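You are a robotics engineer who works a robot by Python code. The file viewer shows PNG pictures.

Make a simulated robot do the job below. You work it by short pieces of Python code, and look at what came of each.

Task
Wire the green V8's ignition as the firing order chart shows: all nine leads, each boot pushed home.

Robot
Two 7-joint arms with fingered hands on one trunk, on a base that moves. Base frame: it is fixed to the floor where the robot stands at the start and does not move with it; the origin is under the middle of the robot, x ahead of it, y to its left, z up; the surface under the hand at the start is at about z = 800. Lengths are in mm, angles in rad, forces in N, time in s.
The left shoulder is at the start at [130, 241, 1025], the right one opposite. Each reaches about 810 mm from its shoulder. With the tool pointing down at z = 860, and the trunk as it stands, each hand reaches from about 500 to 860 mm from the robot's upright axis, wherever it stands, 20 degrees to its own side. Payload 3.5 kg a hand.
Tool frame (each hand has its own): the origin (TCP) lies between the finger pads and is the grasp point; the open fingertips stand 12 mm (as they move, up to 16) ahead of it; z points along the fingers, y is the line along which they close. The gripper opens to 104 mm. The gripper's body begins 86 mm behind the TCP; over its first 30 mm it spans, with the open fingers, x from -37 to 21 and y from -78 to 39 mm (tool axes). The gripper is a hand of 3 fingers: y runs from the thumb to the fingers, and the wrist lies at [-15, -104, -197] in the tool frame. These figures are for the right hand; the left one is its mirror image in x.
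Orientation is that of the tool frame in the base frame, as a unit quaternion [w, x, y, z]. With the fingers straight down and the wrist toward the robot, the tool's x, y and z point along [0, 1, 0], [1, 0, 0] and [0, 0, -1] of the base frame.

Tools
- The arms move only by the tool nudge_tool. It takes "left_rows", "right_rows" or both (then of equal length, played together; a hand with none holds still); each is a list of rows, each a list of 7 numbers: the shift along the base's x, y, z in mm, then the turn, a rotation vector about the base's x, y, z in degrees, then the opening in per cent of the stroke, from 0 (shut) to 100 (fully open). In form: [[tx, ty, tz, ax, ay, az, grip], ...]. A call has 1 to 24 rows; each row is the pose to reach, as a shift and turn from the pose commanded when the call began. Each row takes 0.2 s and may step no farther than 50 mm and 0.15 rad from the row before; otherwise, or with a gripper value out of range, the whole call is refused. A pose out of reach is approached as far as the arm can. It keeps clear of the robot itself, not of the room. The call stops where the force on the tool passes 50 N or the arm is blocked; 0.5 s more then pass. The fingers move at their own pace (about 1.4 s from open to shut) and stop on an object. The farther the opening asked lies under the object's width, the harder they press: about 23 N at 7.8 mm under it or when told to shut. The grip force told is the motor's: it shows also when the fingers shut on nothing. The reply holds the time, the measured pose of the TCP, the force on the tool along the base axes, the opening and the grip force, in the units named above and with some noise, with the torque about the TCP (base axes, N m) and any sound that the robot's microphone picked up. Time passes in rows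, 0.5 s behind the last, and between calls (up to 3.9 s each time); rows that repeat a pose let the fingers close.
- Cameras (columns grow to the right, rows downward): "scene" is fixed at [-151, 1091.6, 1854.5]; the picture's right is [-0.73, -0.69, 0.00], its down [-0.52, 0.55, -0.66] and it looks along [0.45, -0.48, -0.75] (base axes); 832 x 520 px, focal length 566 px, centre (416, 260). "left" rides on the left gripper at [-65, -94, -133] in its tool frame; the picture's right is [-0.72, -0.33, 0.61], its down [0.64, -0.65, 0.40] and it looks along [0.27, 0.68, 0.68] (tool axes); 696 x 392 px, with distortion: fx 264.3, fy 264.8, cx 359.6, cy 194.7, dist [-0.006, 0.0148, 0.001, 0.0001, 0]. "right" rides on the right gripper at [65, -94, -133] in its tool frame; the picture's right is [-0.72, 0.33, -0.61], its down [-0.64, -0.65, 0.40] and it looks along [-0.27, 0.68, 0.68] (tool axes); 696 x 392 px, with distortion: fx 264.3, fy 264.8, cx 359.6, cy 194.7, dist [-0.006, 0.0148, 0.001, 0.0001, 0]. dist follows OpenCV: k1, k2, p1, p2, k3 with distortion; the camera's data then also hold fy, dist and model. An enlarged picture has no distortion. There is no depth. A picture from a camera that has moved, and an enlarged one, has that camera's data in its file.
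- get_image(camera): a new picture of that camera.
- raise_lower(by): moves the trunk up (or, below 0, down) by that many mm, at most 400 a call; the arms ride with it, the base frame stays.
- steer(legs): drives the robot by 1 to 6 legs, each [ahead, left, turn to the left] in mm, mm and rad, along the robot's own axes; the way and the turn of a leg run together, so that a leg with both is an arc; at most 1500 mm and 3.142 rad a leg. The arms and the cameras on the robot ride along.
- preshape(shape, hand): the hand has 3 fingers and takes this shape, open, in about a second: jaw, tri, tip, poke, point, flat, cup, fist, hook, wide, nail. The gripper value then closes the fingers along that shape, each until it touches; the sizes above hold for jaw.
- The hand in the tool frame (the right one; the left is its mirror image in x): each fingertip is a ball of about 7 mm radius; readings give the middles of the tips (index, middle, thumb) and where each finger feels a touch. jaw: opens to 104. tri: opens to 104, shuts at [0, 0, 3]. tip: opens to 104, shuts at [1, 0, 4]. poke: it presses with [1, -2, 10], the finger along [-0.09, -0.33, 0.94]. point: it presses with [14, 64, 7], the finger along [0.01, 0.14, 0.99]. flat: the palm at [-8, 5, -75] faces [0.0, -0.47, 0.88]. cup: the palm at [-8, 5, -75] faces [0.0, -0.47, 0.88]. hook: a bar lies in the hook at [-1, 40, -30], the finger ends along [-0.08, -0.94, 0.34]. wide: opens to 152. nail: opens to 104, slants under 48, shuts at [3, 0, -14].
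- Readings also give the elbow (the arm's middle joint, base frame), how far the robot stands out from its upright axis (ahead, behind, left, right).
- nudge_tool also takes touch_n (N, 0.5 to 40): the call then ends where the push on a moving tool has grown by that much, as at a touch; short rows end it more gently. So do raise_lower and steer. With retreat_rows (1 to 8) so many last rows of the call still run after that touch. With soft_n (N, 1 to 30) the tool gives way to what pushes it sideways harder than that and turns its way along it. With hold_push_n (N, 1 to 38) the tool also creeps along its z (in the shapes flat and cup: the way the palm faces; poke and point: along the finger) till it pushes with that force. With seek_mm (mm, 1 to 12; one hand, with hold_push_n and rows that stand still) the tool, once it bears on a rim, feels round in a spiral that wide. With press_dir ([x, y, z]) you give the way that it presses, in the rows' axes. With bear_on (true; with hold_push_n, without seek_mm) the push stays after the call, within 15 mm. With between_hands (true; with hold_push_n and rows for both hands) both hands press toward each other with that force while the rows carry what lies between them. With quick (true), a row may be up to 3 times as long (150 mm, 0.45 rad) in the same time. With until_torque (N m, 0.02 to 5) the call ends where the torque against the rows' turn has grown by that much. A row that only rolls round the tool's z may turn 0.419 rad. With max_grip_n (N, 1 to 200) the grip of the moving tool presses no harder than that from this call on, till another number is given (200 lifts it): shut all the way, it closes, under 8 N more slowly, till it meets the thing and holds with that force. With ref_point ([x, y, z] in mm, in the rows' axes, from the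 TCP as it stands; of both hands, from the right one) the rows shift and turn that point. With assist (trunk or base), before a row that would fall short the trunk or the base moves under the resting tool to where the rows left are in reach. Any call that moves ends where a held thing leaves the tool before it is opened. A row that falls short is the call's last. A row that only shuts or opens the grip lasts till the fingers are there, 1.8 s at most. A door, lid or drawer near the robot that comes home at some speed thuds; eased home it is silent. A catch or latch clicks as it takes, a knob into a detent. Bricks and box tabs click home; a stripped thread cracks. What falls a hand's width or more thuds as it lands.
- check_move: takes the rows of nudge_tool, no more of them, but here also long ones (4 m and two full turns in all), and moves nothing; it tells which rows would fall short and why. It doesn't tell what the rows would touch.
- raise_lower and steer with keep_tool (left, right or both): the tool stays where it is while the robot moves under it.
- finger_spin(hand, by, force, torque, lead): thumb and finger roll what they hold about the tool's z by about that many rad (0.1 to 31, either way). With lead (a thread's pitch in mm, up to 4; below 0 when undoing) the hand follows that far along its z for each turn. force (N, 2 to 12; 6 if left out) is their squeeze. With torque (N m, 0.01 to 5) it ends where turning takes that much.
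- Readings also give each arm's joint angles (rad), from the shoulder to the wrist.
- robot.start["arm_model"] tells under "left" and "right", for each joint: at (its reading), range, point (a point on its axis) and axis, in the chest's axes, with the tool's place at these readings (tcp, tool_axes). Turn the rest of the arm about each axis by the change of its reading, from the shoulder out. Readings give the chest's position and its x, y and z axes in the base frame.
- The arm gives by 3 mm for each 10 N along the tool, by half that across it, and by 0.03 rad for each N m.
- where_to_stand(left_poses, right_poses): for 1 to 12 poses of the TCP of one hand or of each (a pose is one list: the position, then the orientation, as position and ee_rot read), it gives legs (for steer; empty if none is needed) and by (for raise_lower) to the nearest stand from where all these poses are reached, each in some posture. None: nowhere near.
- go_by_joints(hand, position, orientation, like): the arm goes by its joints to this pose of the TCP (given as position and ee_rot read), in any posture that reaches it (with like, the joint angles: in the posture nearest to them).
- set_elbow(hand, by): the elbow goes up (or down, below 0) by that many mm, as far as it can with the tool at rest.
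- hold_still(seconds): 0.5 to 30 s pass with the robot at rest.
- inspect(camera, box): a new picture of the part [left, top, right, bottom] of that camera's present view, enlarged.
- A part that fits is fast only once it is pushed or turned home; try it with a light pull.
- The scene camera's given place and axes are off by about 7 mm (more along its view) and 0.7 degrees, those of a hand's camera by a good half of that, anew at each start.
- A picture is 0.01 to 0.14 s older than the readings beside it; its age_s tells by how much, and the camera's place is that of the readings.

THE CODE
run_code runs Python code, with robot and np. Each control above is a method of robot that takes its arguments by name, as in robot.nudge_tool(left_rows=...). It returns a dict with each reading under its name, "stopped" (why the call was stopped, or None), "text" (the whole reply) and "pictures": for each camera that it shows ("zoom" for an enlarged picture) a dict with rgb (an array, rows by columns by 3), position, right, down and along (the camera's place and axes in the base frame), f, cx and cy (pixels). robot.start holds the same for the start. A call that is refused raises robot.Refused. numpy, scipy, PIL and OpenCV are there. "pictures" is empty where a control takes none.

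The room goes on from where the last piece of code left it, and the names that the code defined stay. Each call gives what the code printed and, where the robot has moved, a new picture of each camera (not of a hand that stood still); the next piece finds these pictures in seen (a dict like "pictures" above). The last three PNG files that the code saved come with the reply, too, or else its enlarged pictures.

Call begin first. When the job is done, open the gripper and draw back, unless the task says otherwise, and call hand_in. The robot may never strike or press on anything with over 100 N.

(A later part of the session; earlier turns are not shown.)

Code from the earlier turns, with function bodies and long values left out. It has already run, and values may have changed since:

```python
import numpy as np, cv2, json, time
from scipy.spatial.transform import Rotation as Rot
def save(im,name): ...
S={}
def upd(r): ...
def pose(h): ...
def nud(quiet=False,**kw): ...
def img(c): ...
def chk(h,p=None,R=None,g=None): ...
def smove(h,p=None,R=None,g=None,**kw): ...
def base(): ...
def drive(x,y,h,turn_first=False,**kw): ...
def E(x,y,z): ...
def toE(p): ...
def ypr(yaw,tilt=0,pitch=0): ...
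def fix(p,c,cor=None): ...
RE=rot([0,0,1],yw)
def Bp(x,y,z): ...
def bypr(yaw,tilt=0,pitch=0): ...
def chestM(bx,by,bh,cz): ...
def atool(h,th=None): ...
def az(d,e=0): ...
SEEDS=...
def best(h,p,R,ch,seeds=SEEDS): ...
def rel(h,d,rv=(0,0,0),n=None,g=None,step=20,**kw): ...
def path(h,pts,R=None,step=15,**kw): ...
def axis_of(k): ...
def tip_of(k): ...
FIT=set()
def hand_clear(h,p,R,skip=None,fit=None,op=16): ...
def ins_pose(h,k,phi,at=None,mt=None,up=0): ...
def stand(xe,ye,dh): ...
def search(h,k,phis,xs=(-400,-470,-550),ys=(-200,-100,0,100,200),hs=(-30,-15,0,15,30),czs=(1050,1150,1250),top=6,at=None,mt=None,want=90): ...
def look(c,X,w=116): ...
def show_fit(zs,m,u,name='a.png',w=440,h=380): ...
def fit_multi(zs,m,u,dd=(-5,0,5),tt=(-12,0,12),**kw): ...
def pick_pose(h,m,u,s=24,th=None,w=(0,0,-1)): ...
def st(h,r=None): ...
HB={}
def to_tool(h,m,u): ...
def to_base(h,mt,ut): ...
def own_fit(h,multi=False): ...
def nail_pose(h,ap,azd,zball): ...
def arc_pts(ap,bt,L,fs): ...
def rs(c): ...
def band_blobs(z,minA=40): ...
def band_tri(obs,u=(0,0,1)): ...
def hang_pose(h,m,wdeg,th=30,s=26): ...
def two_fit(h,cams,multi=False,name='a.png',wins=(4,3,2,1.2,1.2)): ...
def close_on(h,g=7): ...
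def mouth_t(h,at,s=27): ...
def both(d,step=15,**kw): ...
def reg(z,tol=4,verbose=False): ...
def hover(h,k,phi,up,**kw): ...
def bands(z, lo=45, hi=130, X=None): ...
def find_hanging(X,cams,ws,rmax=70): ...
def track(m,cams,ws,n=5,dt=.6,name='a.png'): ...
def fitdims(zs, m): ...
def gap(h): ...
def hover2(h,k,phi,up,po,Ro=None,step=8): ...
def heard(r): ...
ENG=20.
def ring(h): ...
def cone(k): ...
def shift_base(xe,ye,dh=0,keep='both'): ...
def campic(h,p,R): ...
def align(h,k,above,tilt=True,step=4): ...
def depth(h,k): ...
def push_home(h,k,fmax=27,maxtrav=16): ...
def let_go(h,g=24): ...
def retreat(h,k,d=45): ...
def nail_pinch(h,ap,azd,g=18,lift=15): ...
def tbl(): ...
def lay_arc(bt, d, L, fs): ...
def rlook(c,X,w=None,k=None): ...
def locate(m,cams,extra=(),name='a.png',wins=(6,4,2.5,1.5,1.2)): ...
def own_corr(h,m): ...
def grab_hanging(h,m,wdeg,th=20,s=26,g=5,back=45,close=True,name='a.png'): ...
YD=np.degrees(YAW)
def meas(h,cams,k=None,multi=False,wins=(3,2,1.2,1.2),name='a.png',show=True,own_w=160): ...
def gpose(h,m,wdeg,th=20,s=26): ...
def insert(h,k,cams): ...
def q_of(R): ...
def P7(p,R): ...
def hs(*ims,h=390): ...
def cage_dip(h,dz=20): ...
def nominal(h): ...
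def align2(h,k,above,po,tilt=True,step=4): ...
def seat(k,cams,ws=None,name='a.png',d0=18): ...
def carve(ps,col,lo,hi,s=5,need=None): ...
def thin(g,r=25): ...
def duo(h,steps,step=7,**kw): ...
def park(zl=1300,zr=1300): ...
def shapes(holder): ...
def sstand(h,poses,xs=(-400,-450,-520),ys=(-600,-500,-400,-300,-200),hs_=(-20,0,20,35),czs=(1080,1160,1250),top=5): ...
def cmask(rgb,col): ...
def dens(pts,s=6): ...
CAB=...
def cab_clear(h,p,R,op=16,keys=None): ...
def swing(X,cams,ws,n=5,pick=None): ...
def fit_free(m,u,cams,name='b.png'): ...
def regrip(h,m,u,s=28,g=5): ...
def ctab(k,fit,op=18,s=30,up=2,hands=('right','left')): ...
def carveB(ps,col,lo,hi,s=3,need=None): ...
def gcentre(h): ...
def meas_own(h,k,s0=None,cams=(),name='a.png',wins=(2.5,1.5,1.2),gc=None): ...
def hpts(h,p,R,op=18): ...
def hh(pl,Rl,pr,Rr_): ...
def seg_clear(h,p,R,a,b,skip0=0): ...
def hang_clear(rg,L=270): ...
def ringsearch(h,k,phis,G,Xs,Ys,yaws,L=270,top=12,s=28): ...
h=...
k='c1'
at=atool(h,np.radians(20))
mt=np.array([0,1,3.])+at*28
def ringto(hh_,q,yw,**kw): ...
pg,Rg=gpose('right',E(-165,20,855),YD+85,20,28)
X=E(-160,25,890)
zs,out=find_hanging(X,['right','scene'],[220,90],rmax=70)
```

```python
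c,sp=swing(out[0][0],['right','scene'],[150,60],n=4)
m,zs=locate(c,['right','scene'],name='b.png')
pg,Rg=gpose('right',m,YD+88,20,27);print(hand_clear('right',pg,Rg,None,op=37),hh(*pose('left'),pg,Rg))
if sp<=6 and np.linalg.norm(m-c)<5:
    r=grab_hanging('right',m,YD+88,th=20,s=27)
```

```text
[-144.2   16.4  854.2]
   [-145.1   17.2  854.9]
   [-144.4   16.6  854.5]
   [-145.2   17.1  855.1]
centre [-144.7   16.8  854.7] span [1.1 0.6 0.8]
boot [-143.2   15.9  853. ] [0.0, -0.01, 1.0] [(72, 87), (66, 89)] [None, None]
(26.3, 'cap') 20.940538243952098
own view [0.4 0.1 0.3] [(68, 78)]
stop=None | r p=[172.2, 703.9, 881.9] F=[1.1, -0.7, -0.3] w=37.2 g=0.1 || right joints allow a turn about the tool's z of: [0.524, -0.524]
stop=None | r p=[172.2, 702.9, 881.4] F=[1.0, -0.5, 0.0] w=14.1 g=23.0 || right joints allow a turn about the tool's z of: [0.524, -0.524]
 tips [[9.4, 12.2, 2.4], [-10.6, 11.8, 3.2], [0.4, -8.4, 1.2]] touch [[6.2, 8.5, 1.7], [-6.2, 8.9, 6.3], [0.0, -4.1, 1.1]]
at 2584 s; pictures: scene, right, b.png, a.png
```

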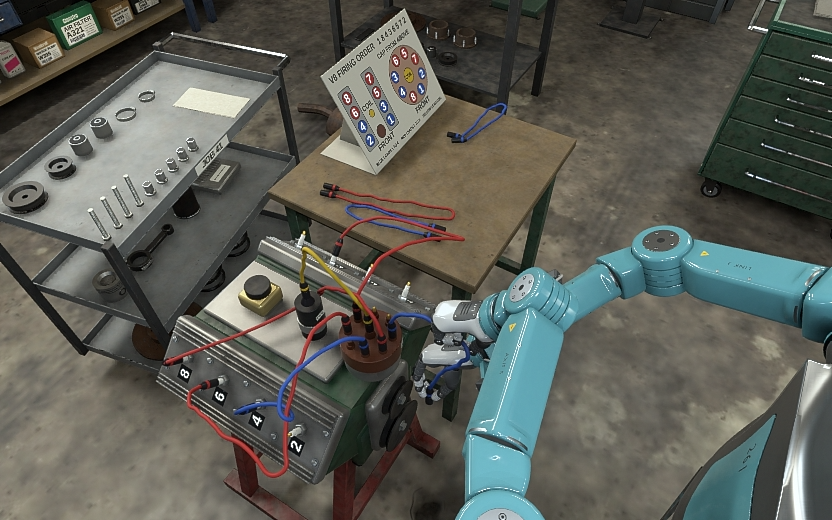

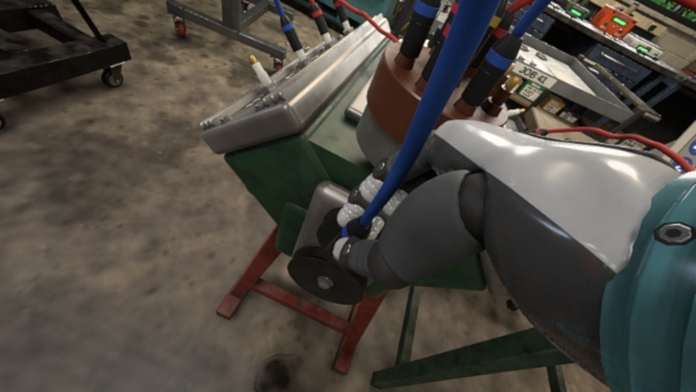

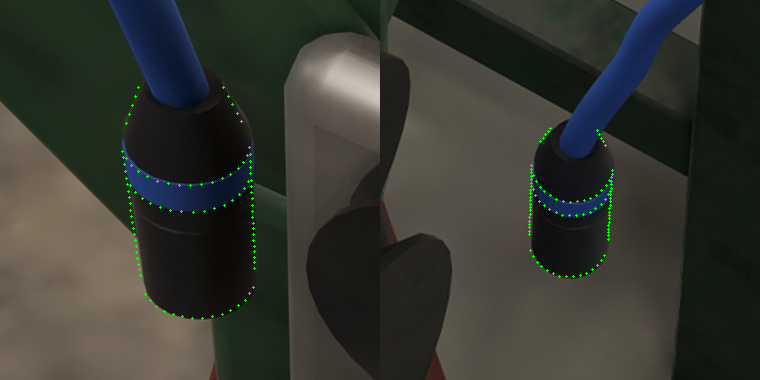

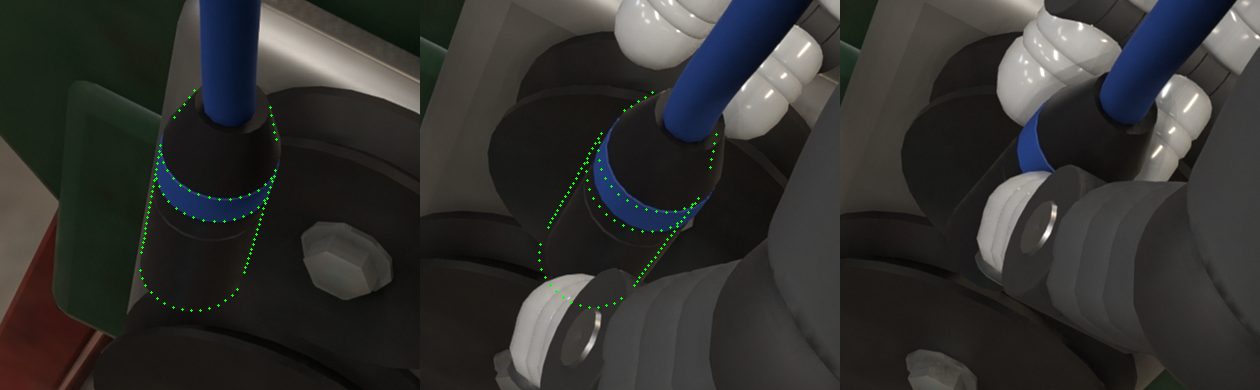

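```python
r=ringto('left',(-165,85,1085),0)
r=ringto('left',(-150,110,1060),0)
print(round(np.linalg.norm(ring('left')-cone('c1'))),gap('right'),S['right_grip_width'],hh(*pose('left'),*pose('right')))
nud(quiet=True,left_rows=[[0,0,0,0,0,0,g] for g in (20,40,60,70,70,70)],max_grip_n=200)
r=rel('left',RE@np.array([0,30,70]),step=10,touch_n=3,quiet=True)
print(S['left_contact_force'],S['right_contact_force'],S['right_grip_width'])
save(hs(look('scene',E(-100,40,980),130)['rgb'],look('left',E(-100,40,950),330)['rgb']),'a.png')
```

```text
178 188.51909715973778 12.3 65.51795393585829
[-1.6, -0.5, -0.6] [-0.7, -0.1, 0.4] 12.4
at 2596 s; pictures: scene, left, a.png
```

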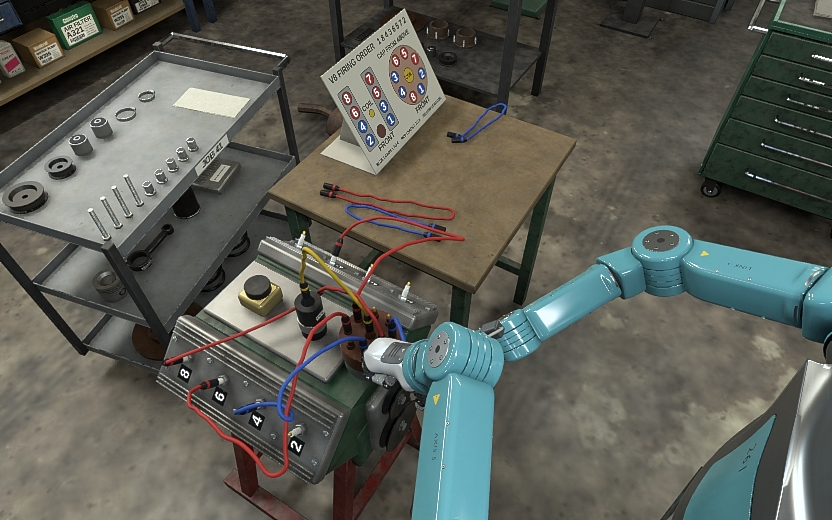

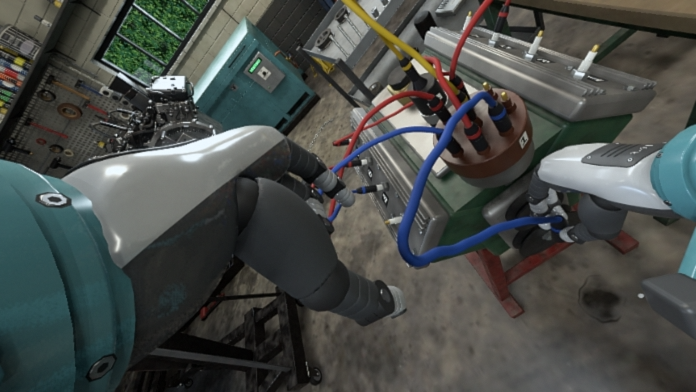

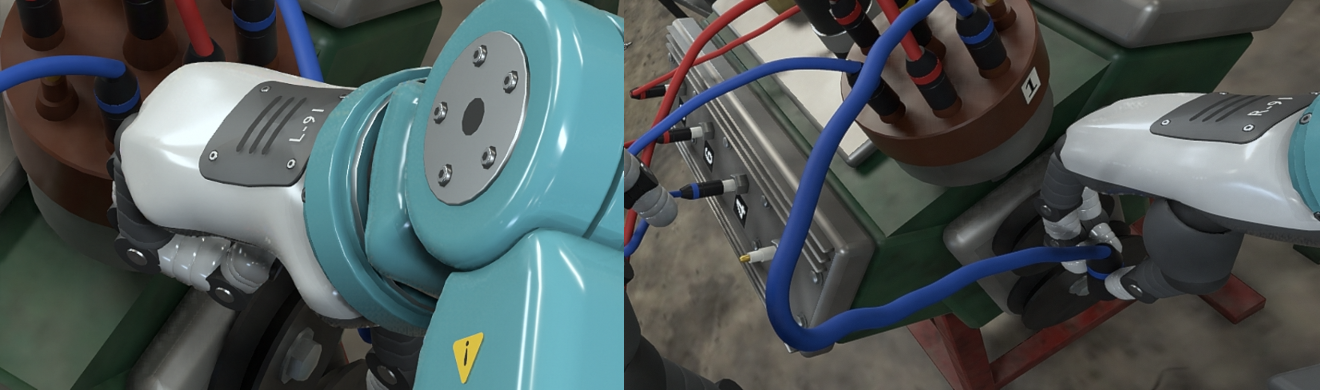

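```python
smove('left',E(-170,150,1230),ypr(0),g=40,step=20,quiet=True)
h='right';k='p1'
zs=meas(h,['right','scene','left'],None,multi=True)
mt,ut=HB[h]
o=search(h,k,[-90,-80],xs=(-450,-520,-590,-660,-730),ys=(-300,-200,-100,0),hs=(-15,0,15,30),czs=(1130,1190,1250),at=-ut,mt=mt,top=10)
```

```text
in hand: mouth [-2.7  0.8 27. ] s26 [1.9 3.  1.5] a [-0.17, -0.08, 0.98] [(24, 49), (36, 53), (35, 52)] [None, None, None] w 12.4 g 13.8
(1.42, -80, -520, -200, 15, 1250, 1.08, [0.6, 0.8, -1.1, 1.4, 0.9, 0.1, 1.0], (66.2, 'table'), (37.3, 'cover-1'), [-59.0, -404.0, 923.0])
(1.42, -80, -520, -100, 15, 1250, 1.13, [0.7, 1.0, -1.4, 1.4, 0.8, 0.4, 1.3], (66.2, 'table'), (37.3, 'cover-1'), [-59.0, -404.0, 923.0])
(1.42, -80, -520, 0, 30, 1250, 1.16, [0.1, 1.4, -1.1, 1.3, 0.9, 0.9, 1.3], (66.2, 'table'), (37.3, 'cover-1'), [-59.0, -404.0, 923.0])
(1.42, -80, -590, -300, 30, 1250, 1.12, [0.5, 0.7, -0.8, 1.3, 0.7, 0.0, 1.1], (66.2, 'table'), (37.3, 'cover-1'), [-59.0, -404.0, 923.0])
(1.42, -80, -590, -200, 30, 1250, 1.16, [0.5, 1.0, -1.0, 1.4, 0.9, 0.3, 1.2], (66.2, 'table'), (37.3, 'cover-1'), [-59.0, -404.0, 923.0])
(1.42, -80, -590, -100, 30, 1250, 1.22, [0.4, 1.2, -1.0, 1.3, 0.7, 0.5, 1.5], (66.2, 'table'), (37.3, 'cover-1'), [-59.0, -404.0, 923.0])
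(1.42, -80, -590, 0, 30, 1190, 1.1, [0.3, 1.5, -1.0, 1.3, 0.8, 0.8, 1.6], (66.2, 'table'), (37.3, 'cover-1'), [-59.0, -404.0, 923.0])
(1.42, -80, -660, -300, 30, 1190, 1.23, [0.9, 0.9, -1.1, 1.3, 1.1, 0.1, 1.0], (66.2, 'table'), (37.3, 'cover-1'), [-59.0, -404.0, 923.0])
(1.42, -80, -660, -100, 30, 1130, 1.06, [0.2, 0.8, 0.3, 1.4, 1.8, -0.7, -0.1], (66.2, 'table'), (37.3, 'cover-1'), [-59.0, -404.0, 923.0])
(1.42, -80, -730, -200, 30, 1130, 1.11, [0.6, 0.7, -0.1, 1.2, 1.7, -0.7, -0.1], (66.2, 'table'), (37.3, 'cover-1'), [-59.0, -404.0, 923.0])
317
at 2598 s; pictures: scene, left, a.png
```

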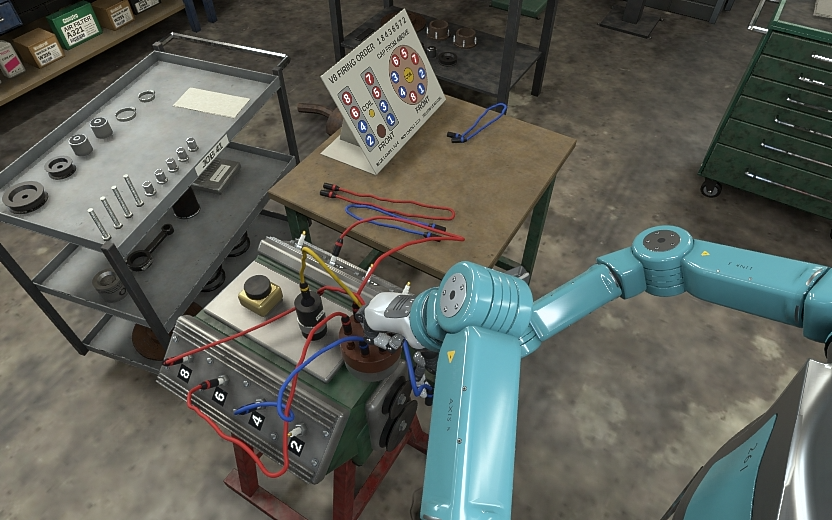

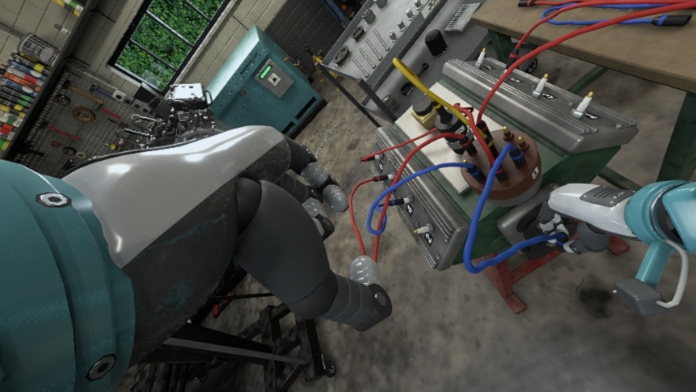

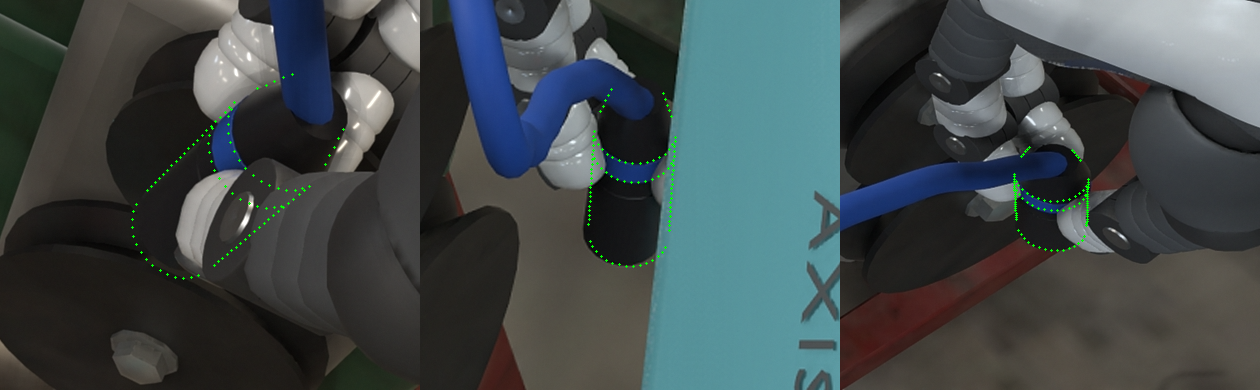

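```python
p,R=ins_pose(h,k,-88,-ut,mt,40+ENG);print(toE(p),cab_clear(h,p,R),hand_clear(h,p,R,k))
p0,R0=pose(h)
Rm=Rot.from_rotvec(Rot.from_matrix(R@R0.T).as_rotvec()*.7).as_matrix()@R0
r=path(h,[E(-150,-60,900),E(-135,-170,905),E(-100,-240,900)],R=Rm,step=9,touch_n=3,quiet=True)
print(r and r['stopped'],toE(pose(h)[0]),S['right_contact_force'],S['right_grip_width'])
if r and not r['stopped']:
    shift_base(-610,-130,15,keep='right');print(toE(pose('left')[0]))
    print(chk(h,p,R)[1][:150])
```

```text
[  43.6 -261.5  892.5] (1, '5', [11, 32, -54]) (82.2, 'table')
None [-102.7 -239.1  901.8] [0.2, -0.1, -0.3] 12.1
stop=None | l p=[198.5, 828.5, 1231.8] F=[-0.6, 0.4, -0.1] w=41.7 g=0.0 | r p=[270.4, 466.6, 903.6] F=[0.3, 0.5, 0.6] w=11.7 g=20.6
base E [-604.7 -124.4] 15.1
[ -92.3  131.6 1231.8]
every row is in reach
right fingertips at the last pose, as now bent (base frame): [[421.0, 484.0, 900.0], [430.0, 477.0, 887.0], [406.0, 471.0, 887.0
at 2617 s; pictures: scene, right, left
```

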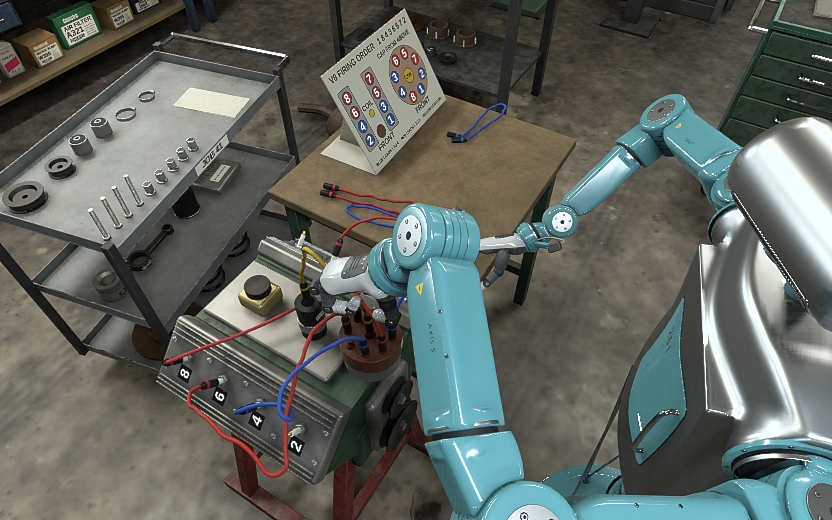

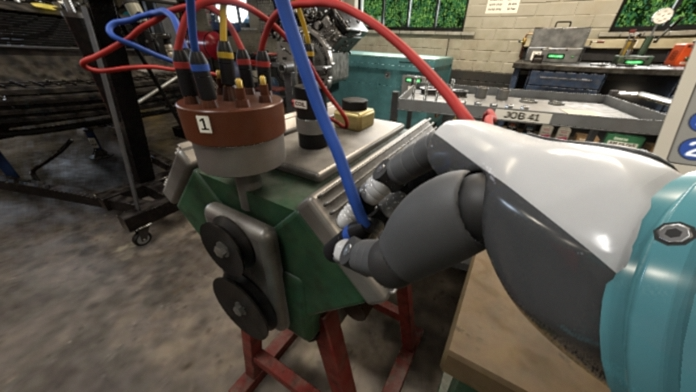

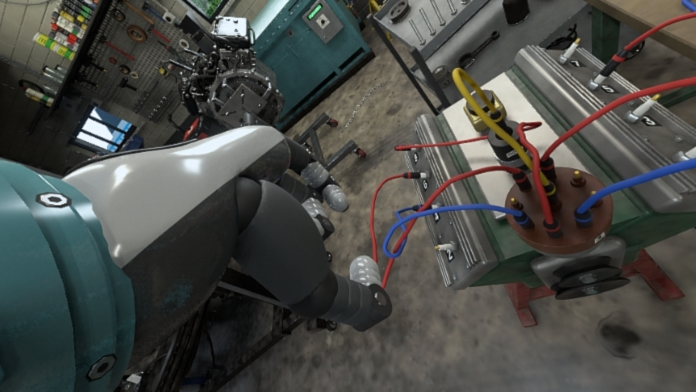

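```python
smove('left',E(-60,-40,1220),ypr(-45),step=25,quiet=True)
p,R=ins_pose(h,k,-88,-ut,mt,20+ENG);print(toE(p),cab_clear(h,p,R),hand_clear(h,p,R,k))
r=smove(h,p-RE@[100,0,0],R,step=7,astep=3,touch_n=3,quiet=True)
r=smove(h,p,R,step=7,touch_n=3)
upd(robot.hold_still(seconds=.6))
zs=meas(h,['right','left'],k,multi=True,wins=(4,2.5,1.5,1.2))
```

```text
[  43.6 -247.4  878.3] (5, '5', [12, 31, -71]) (72.8, 'table')
stop=None | r p=[413.6, 486.8, 878.1] F=[0.4, 0.1, -0.2] w=11.6 g=19.5 || right joints allow a turn about the tool's z of: [1.047, -0.175]
 in hand: mouth [-4.8  1.1 29.9] s26 [-2.   4.   4.2] a [-0.11, -0.11, 0.99] [(50, 57), (54, 68)] [(1, [-1.5, -0.6]), (2, [-0.8, 2.1])] w 11.6 g 19.8
 to p1 : above tip 17.4 lateral(E) [ 1.1 -1.6 -1.6] tilt 4.2
at 2626 s; pictures: scene, right, left, a.png
```

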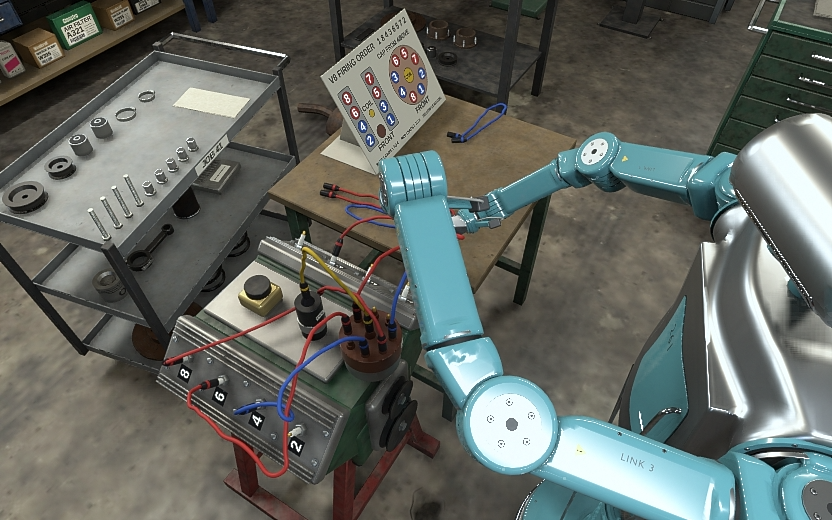

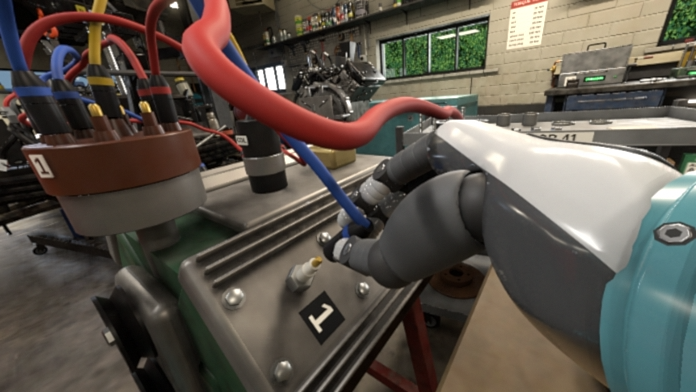

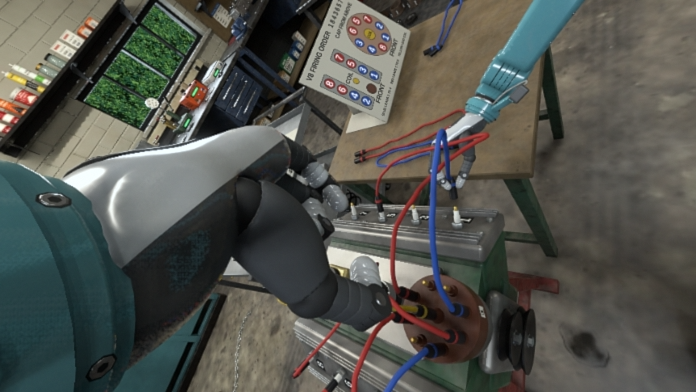

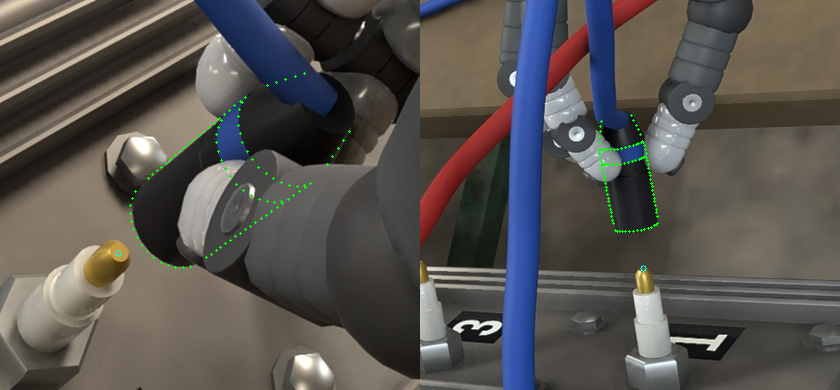

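```python
align(h,k,6)
zs=meas(h,['right','left'],k,multi=True,wins=(3,2,1.5,1.2),name='b.png')
m,u=to_base(h,*HB[h]);a=axis_of(k);d=m-tip_of(k);lat=np.linalg.norm(d-a*(d@a));tl=np.degrees(np.arccos(-u@a))
if lat<3 and tl<6:
    align(h,k,4,tilt=tl>3);ok=insert(h,k,['right','left'])
```

```text
in hand: mouth [-3.5  2.6 28.4] s26 [-1.   4.8  2.6] a [-0.1, -0.08, 0.99] [(33, 62), (54, 70)] [None, (2, [-0.8, 2.1])] w 11.6 g 19.4
 to p1 : above tip 6.7 lateral(E) [-0.6  1.6  1.6] tilt 1.6
stop=stopped in row 9 (right hand): the force on the tool changed by as much as was asked; the commanded pose now lies on the row's line, as far along as the tool got | r p=[406.2, 504.3, 860.1] F=[-0.3, 0.0, 1.2] w=10.6 g=13.5 || right joints allow a turn about the tool's z of: [2.269, -0.349] / stopped in row 9 (right hand): the force on the tool changed by as much as was asked; the commanded pose now lies on the row's line, as far along as the tool got
first stop at depth 6.5 True
  depth~8.8 F=2.0 side=1.4 w=9.5 g=22 
  depth~10.4 F=7.3 side=1.4 w=9.5 g=22 
  depth~13.5 F=6.7 side=2.3 w=9.5 g=22 
  depth~13.0 F=9.4 side=1.2 w=9.5 g=22 
  depth~14.9 F=12.5 side=1.7 w=9.6 g=22 
  depth~15.4 F=16.1 side=1.2 w=9.7 g=22 
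  depth~19.9 F=12.3 side=1.6 w=9.9 g=23 ['heard: snap']
  depth~20.1 F=15.4 side=3.3 w=9.9 g=23 
  snapped True F after easing [0.9, -4.8, 4.6]
at 2638 s; pictures: scene, right, b.png, a.png
```

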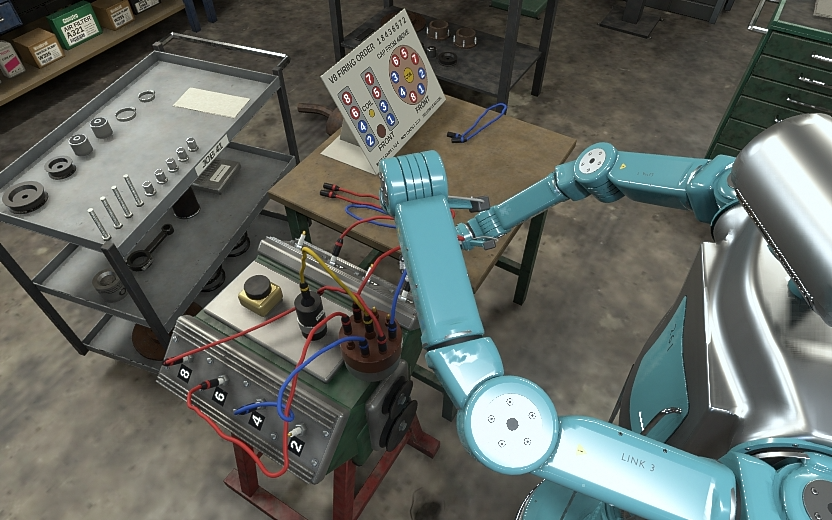

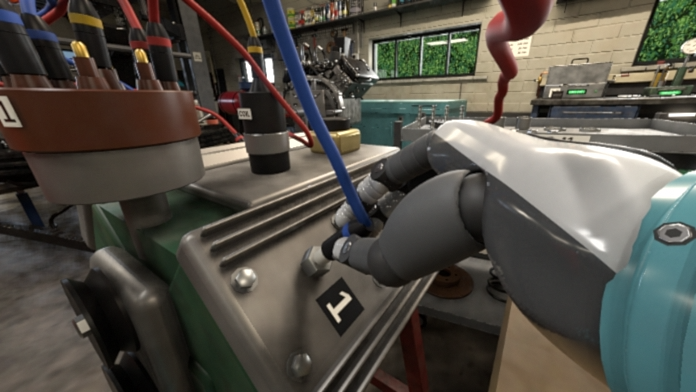

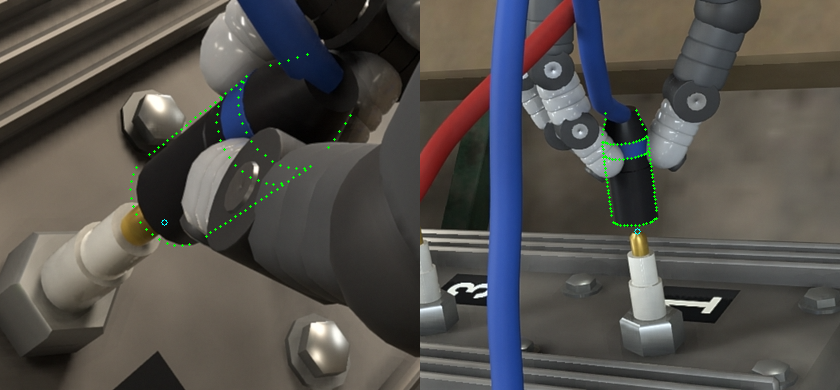

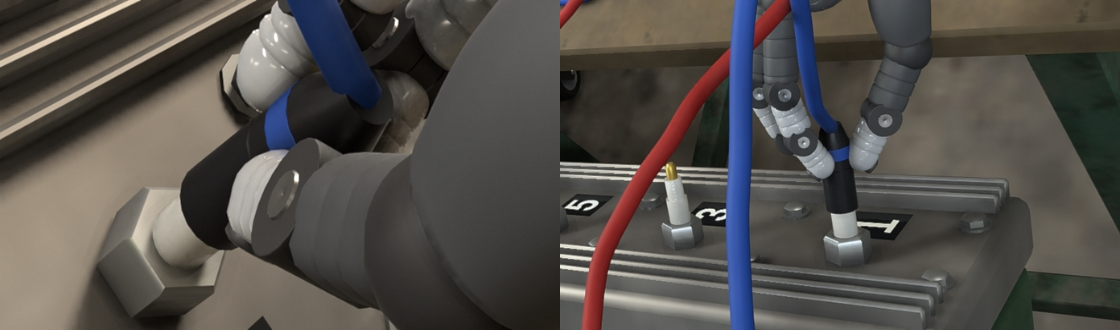

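```python
rel(h,-a*1.5,step=1,quiet=True)
let_go(h,24);FIT.add('p1')
p,R=pose(h)
r=path(h,[p+RE@[0,-18,4],p+RE@[-3,-48,8],p+RE@[-60,-60,14],p+RE@[-130,-60,25]],step=8,touch_n=3,quiet=True)
print(r and r['stopped'],S['right_contact_force'])
m2,u2=seat(k,['right','left'])
```

```text
None [0.9, -0.3, 0.9]
p1 depth 20.7 lateral [0.3 0.7 0.7] tilt 2.6 [(14, 21), (83, 93)]
at 2648 s; pictures: scene, right, a.png
```

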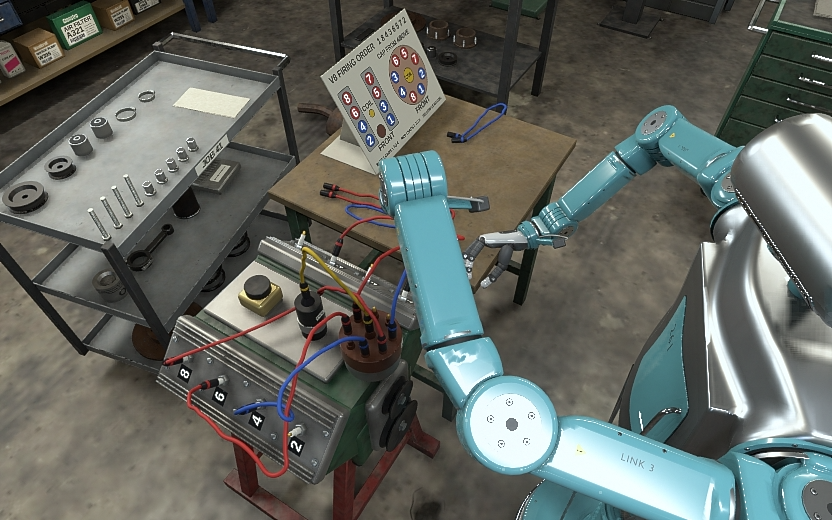

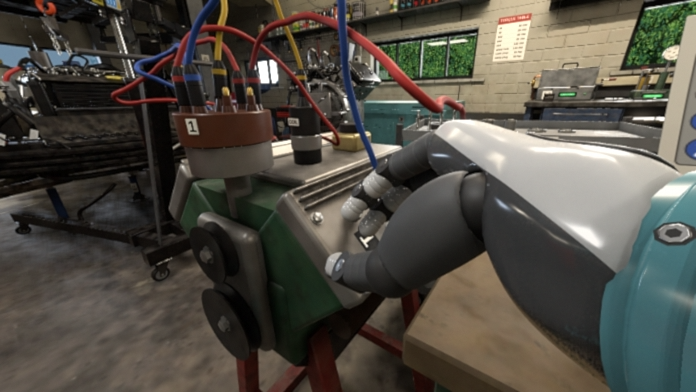

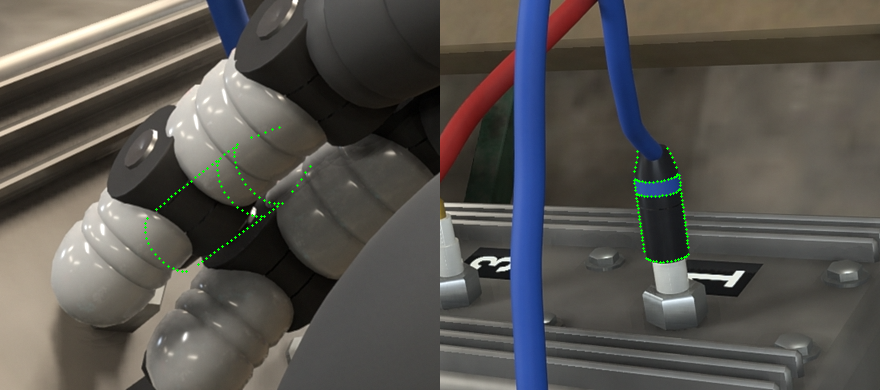

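```python
smove('right',E(-150,-300,1010),None,step=20,quiet=True)
smove('right',E(-140,-330,1130),ypr(35),step=25,astep=6,quiet=True)
smove('left',E(-70,130,1260),ypr(-40),step=25,quiet=True)
ps=[fix(img(c),c) for c in ('left','right')]+[look('scene',E(0,-140,1000),200)]
g=carve(ps,'b',(-120,-330,860),(120,-10,1220),s=5,need=3)
for c,n in sorted(thin(g,25),key=lambda t:-t[0][1]): print(c.round().tolist(),n)
print()
g=carve(ps,'r',(-80,-360,880),(260,-30,1120),s=5,need=3)
for c,n in sorted(thin(g,30),key=lambda t:-t[0][1]): print(c.round().tolist(),n)
save(ps[2]['rgb'],'a.png')
```

```text
[-45.0, -29.0, 1060.0] 11
[-34.0, -45.0, 1040.0] 38
[-29.0, -68.0, 1053.0] 19
[-22.0, -101.0, 1064.0] 6
[-30.0, -106.0, 1073.0] 19
[-21.0, -122.0, 1068.0] 16
[-35.0, -127.0, 1080.0] 56
[-21.0, -147.0, 1078.0] 23
[-36.0, -157.0, 1090.0] 52
[10.0, -167.0, 1066.0] 7
[-19.0, -172.0, 1082.0] 26
[32.0, -180.0, 1050.0] 20
[-30.0, -187.0, 1095.0] 33
[40.0, -190.0, 1037.0] 10
[31.0, -193.0, 953.0] 20
[39.0, -195.0, 929.0] 12
[20.0, -197.0, 990.0] 15
[18.0, -200.0, 1029.0] 19
[60.0, -202.0, 862.0] 2
[-21.0, -203.0, 1088.0] 46
[14.0, -204.0, 970.0] 34
[4.0, -207.0, 1005.0] 50
[21.0, -207.0, 941.0] 18
[33.0, -208.0, 922.0] 5
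[-3.0, -210.0, 1035.0] 36
[-13.0, -217.0, 1062.0] 49

[27.0, -83.0, 1062.0] 29
[41.0, -100.0, 1039.0] 18
[10.0, -101.0, 1077.0] 50
[28.0, -106.0, 1054.0] 46
[-8.0, -122.0, 1086.0] 36
[60.0, -122.0, 1007.0] 22
[47.0, -130.0, 1021.0] 102
[-33.0, -134.0, 1104.0] 9
[23.0, -141.0, 1044.0] 66
[67.0, -143.0, 991.0] 61
[-25.0, -150.0, 1085.0] 12
[-0.0, -150.0, 1060.0] 35
[81.0, -151.0, 967.0] 12
[-54.0, -152.0, 1112.0] 58
[37.0, -155.0, 1022.0] 49
[52.0, -162.0, 998.0] 21
[14.0, -166.0, 1039.0] 60
[-19.0, -171.0, 1060.0] 7
[30.0, -180.0, 1012.0] 42
[-40.0, -185.0, 1081.0] 53
[11.0, -188.0, 1025.0] 32
[30.0, -212.0, 988.0] 2
[2.0, -218.0, 1011.0] 18
[-25.0, -219.0, 1044.0] 45
[-14.0, -231.0, 1018.0] 44
[-4.0, -240.0, 995.0] 29
[-21.0, -252.0, 997.0] 75
[-8.0, -273.0, 971.0] 16
[-36.0, -279.0, 977.0] 74
[68.0, -288.0, 952.0] 16
[57.0, -289.0, 962.0] 8
[28.0, -292.0, 990.0] 2
[27.0, -293.0, 937.0] 6
[7.0, -297.0, 947.0] 61
[-19.0, -300.0, 954.0] 44
at 2656 s; pictures: scene, right, left, a.png
```

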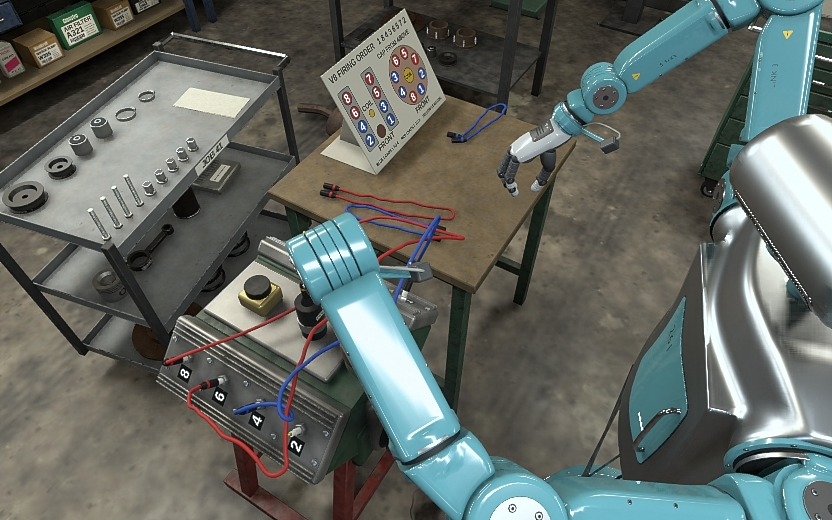

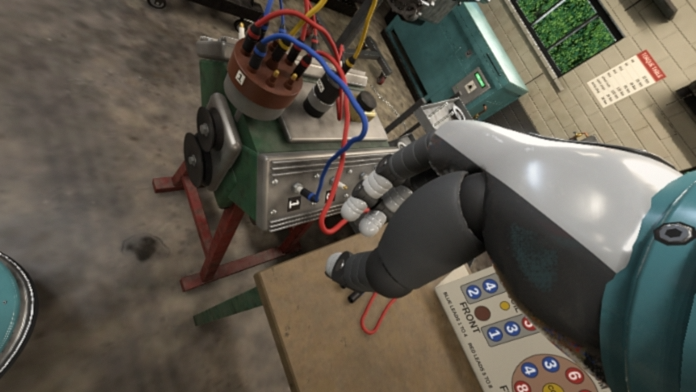

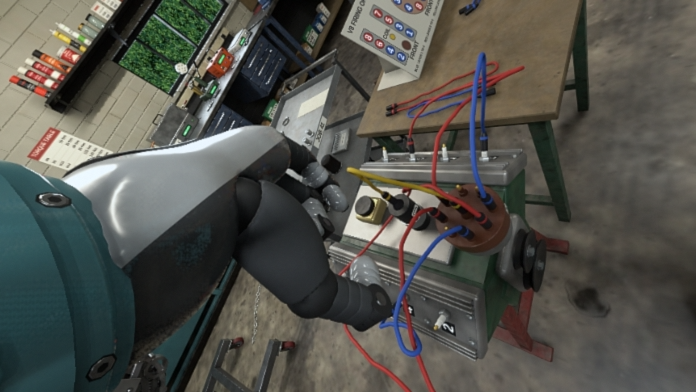

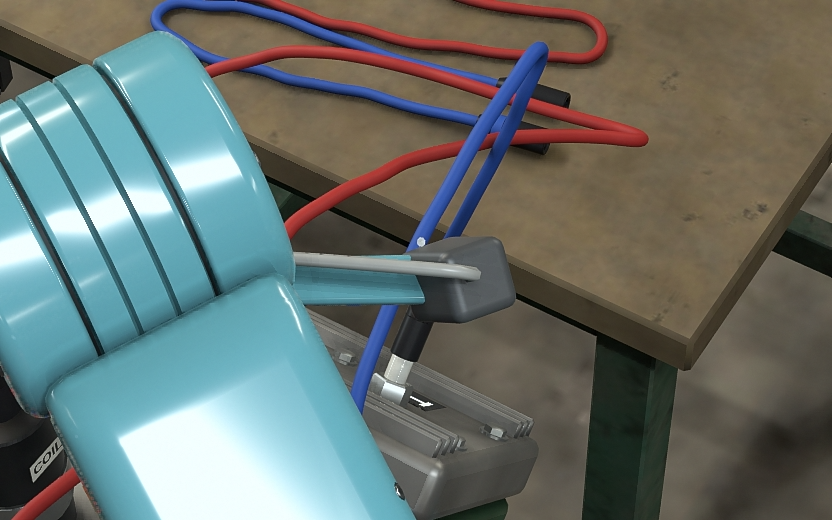

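```python
h='right'
smove(h,E(-60,-260,1170),ypr(10),g=0,step=25,quiet=True,max_grip_n=5)
smove(h,E(22,-170,1150),ypr(10),step=20,quiet=True)
r=smove(h,E(22,-170,1066),None,step=10,touch_n=2,quiet=True)
r=path(h,[E(-30,-165,1062),E(-80,-155,1040),E(-120,-145,1005),E(-140,-140,975)],step=8,touch_n=2.5,quiet=True)
print(r and r['stopped'],toE(pose(h)[0]),S['right_contact_force'])
save(hs(look('left',E(-50,-110,1000),220)['rgb'],look('right',E(-50,-110,1000),400)['rgb']),'a.png')
```

```text
NOT MOVED: right hand would fall short: row 1, 2, 3, 4 (row 1: joint 2, 7 at its end (1 is at the shoulder); short by 20.0 mm and 0.087 rad; another posture of the arm reaches the last pose; with assist the robot looks for a place from which the rows are in reach)
NOT MOVED: right hand would fall short: row 1, 2, 3, 4, 5, 6 (row 1: joint 2, 7 at its end (1 is at the shoulder); short by 27.0 mm and 0.052 rad; another posture of the arm reaches the last pose; with assist the robot looks for a place from which the rows are in reach)
NOT MOVED: right hand would fall short: row 2, 3, 4, 5, 6 (row 2: joint 2, 7 at its end (1 is at the shoulder); short by 40.0 mm and 0.017 rad; another posture of the arm reaches the last pose; with assist the robot looks for a place from which the rows are in reach)
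NOT MOVED right hand would fall short: row 4, 5, 6, 7, 8, 9, 10, 11, 12, 13, 14, 15, 16, 17, 18, 19, 20, 21, 22, 23, 24 (row 4: joint 2, 7 at its end (1 is at the shoulder); short by 9.0 mm and 0.017 rad; another posture of the arm reaches the last pose; with assist the robot looks for a place from which the rows are in reach)
None [-140.  -332.1 1127.8] [0.3, 0.9, 0.5]
at 2656 s; pictures: scene, a.png
```

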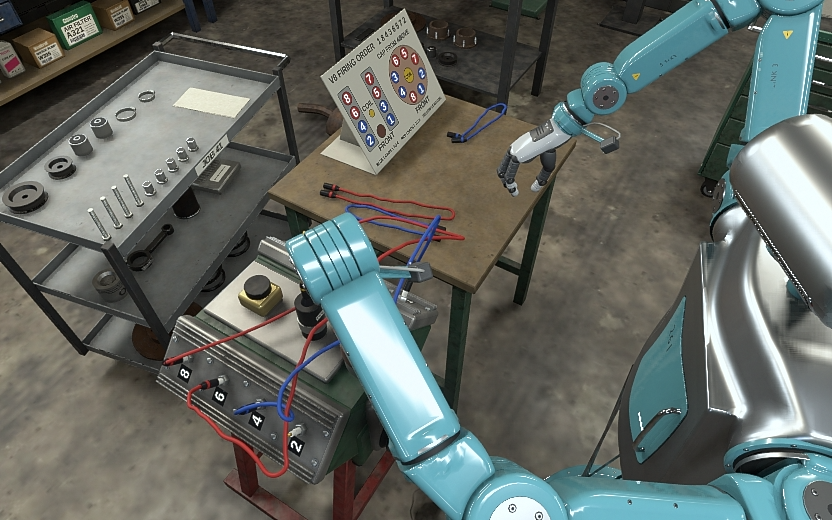

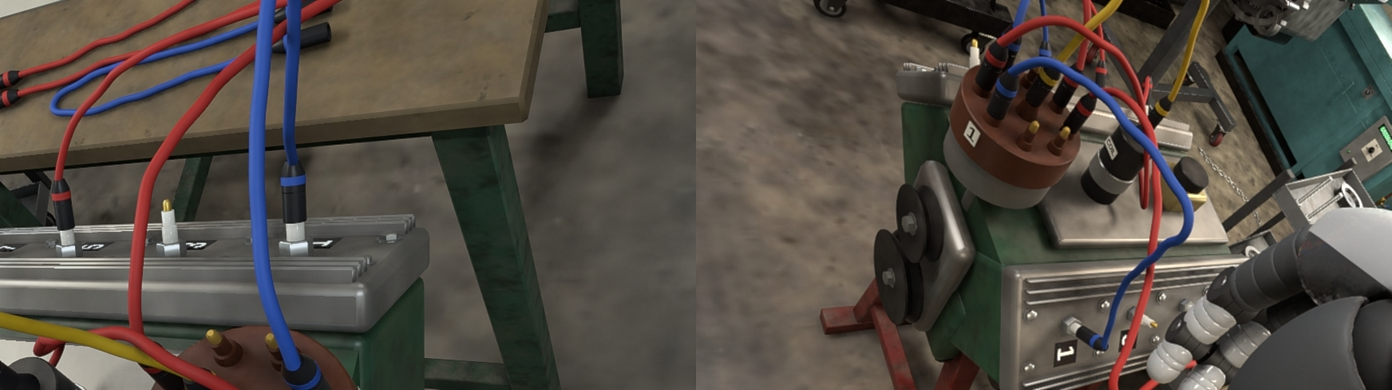

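```python
print(np.round(S['right_joint angles'],2),np.round(S['left_joint angles'],2))
drive(*stand(-760,-100,0))
p=Bp(540,-200,1200);R=bypr(10);ch=chestM(*base(),S['chest position'][2])
print([ (round(m,2),np.round(q,2).tolist()) for m,q in [best('right',p,R,ch,[s]) or (0,np.zeros(7)) for s in SEEDS]])
print(toE(pose('right')[0]),toE(p))
```

```text
[ 0.1  2.5 -0.2  2.3 -0.6  0.2  2.9] [ 1.8  0.4 -1.1  1.1  1.6 -1.5 -0.2]
stop=None | l p=[141.3, 691.7, 1259.8] F=[-1.0, 0.0, -0.1] w=41.7 g=0.0 | r p=[54.3, 233.0, 1126.7] F=[0.2, 0.5, 0.1] w=25.6 g=0.1
base [-400.8, 456.6, 0.222]
[(0.48, [1.74, 0.78, -1.19, 1.77, 1.24, -1.52, 0.76]), (0.27, [1.49, 0.67, -0.83, 1.77, 1.06, -1.74, 0.66]), (0.54, [1.81, 0.8, -1.29, 1.77, 1.29, -1.47, 0.78]), (0.24, [1.46, 0.65, -0.79, 1.77, 1.04, -1.76, 0.65])]
[-361.9 -418.6 1126.7] [-217.1 -299.7 1200. ]
at 2658 s; pictures: scene, right, left
```

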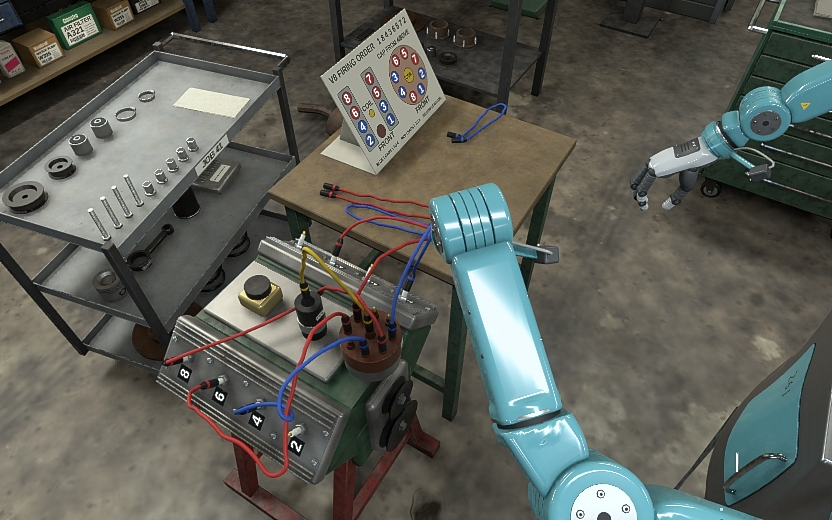

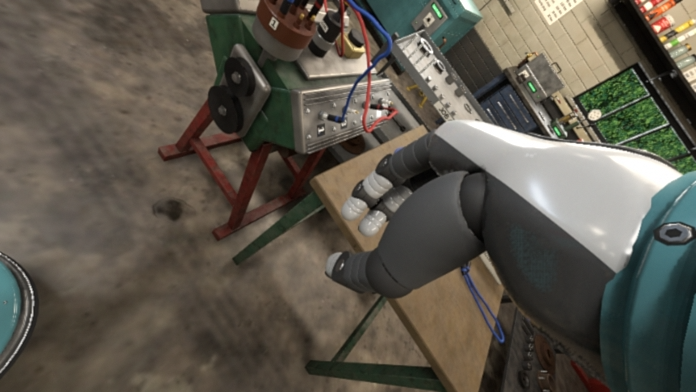

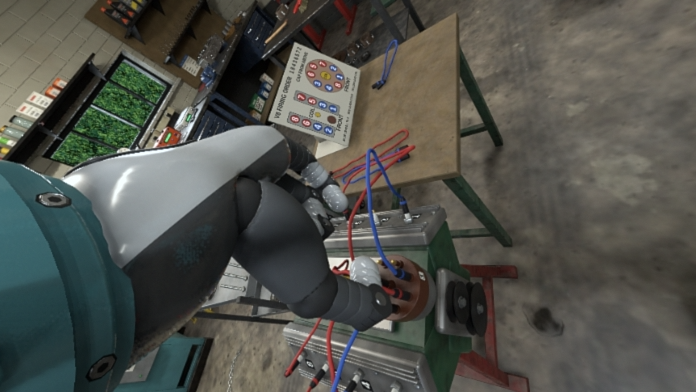

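```python
def quat(R): q=Rot.from_matrix(R).as_quat();return [float(q[3]),float(q[0]),float(q[1]),float(q[2])]
def gbj(h,p,R,like):
    r=upd(robot.go_by_joints(hand=h,position=[float(x) for x in p],orientation=quat(R),like=[float(x) for x in like]));print(r['stopped'],np.round(S[h+'_joint angles'],2),toE(pose(h)[0]).round());return r
p=Bp(520,-260,1200)
gbj('right',p,R,[1.8,.8,-1.25,1.77,1.27,-1.5,.78])
smove('left',Bp(520,290,1280),bypr(-35),step=25,quiet=True)
drive(*stand(-640,0,0))
print(toE(pose('right')[0]),toE(pose('left')[0]))
for q in ((22,-170,1150),(22,-170,1066),(-80,-155,1040),(-140,-140,975)): print(chk('right',E(*q),ypr(10))[1][:100])
```

```text
None [ 1.7  1.  -1.1  1.8  1.3 -1.5  0.7] [-236. -359. 1200.]
stop=None | l p=[135.6, 980.5, 1280.4] F=[0.1, -0.3, 0.0] w=41.7 g=0.1 | r p=[255.9, 443.1, 1199.3] F=[0.2, 1.6, -0.1] w=25.6 g=0.1
base [-309.2, 581.4, 0.22]
[-119.6 -257.1 1199.3] [-120.8  293.6 1280.4]
every row is in reach
right fingertips at the last pose, as now bent (base frame): [[391.0, 574.0, 1
every row is in reach
right fingertips at the last pose, as now bent (base frame): [[391.0, 574.0, 1
every row is in reach
right fingertips at the last pose, as now bent (base frame): [[288.0, 566.0, 1
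every row is in reach
right fingertips at the last pose, as now bent (base frame): [[226.0, 568.0, 9
at 2667 s; pictures: scene, right, left
```

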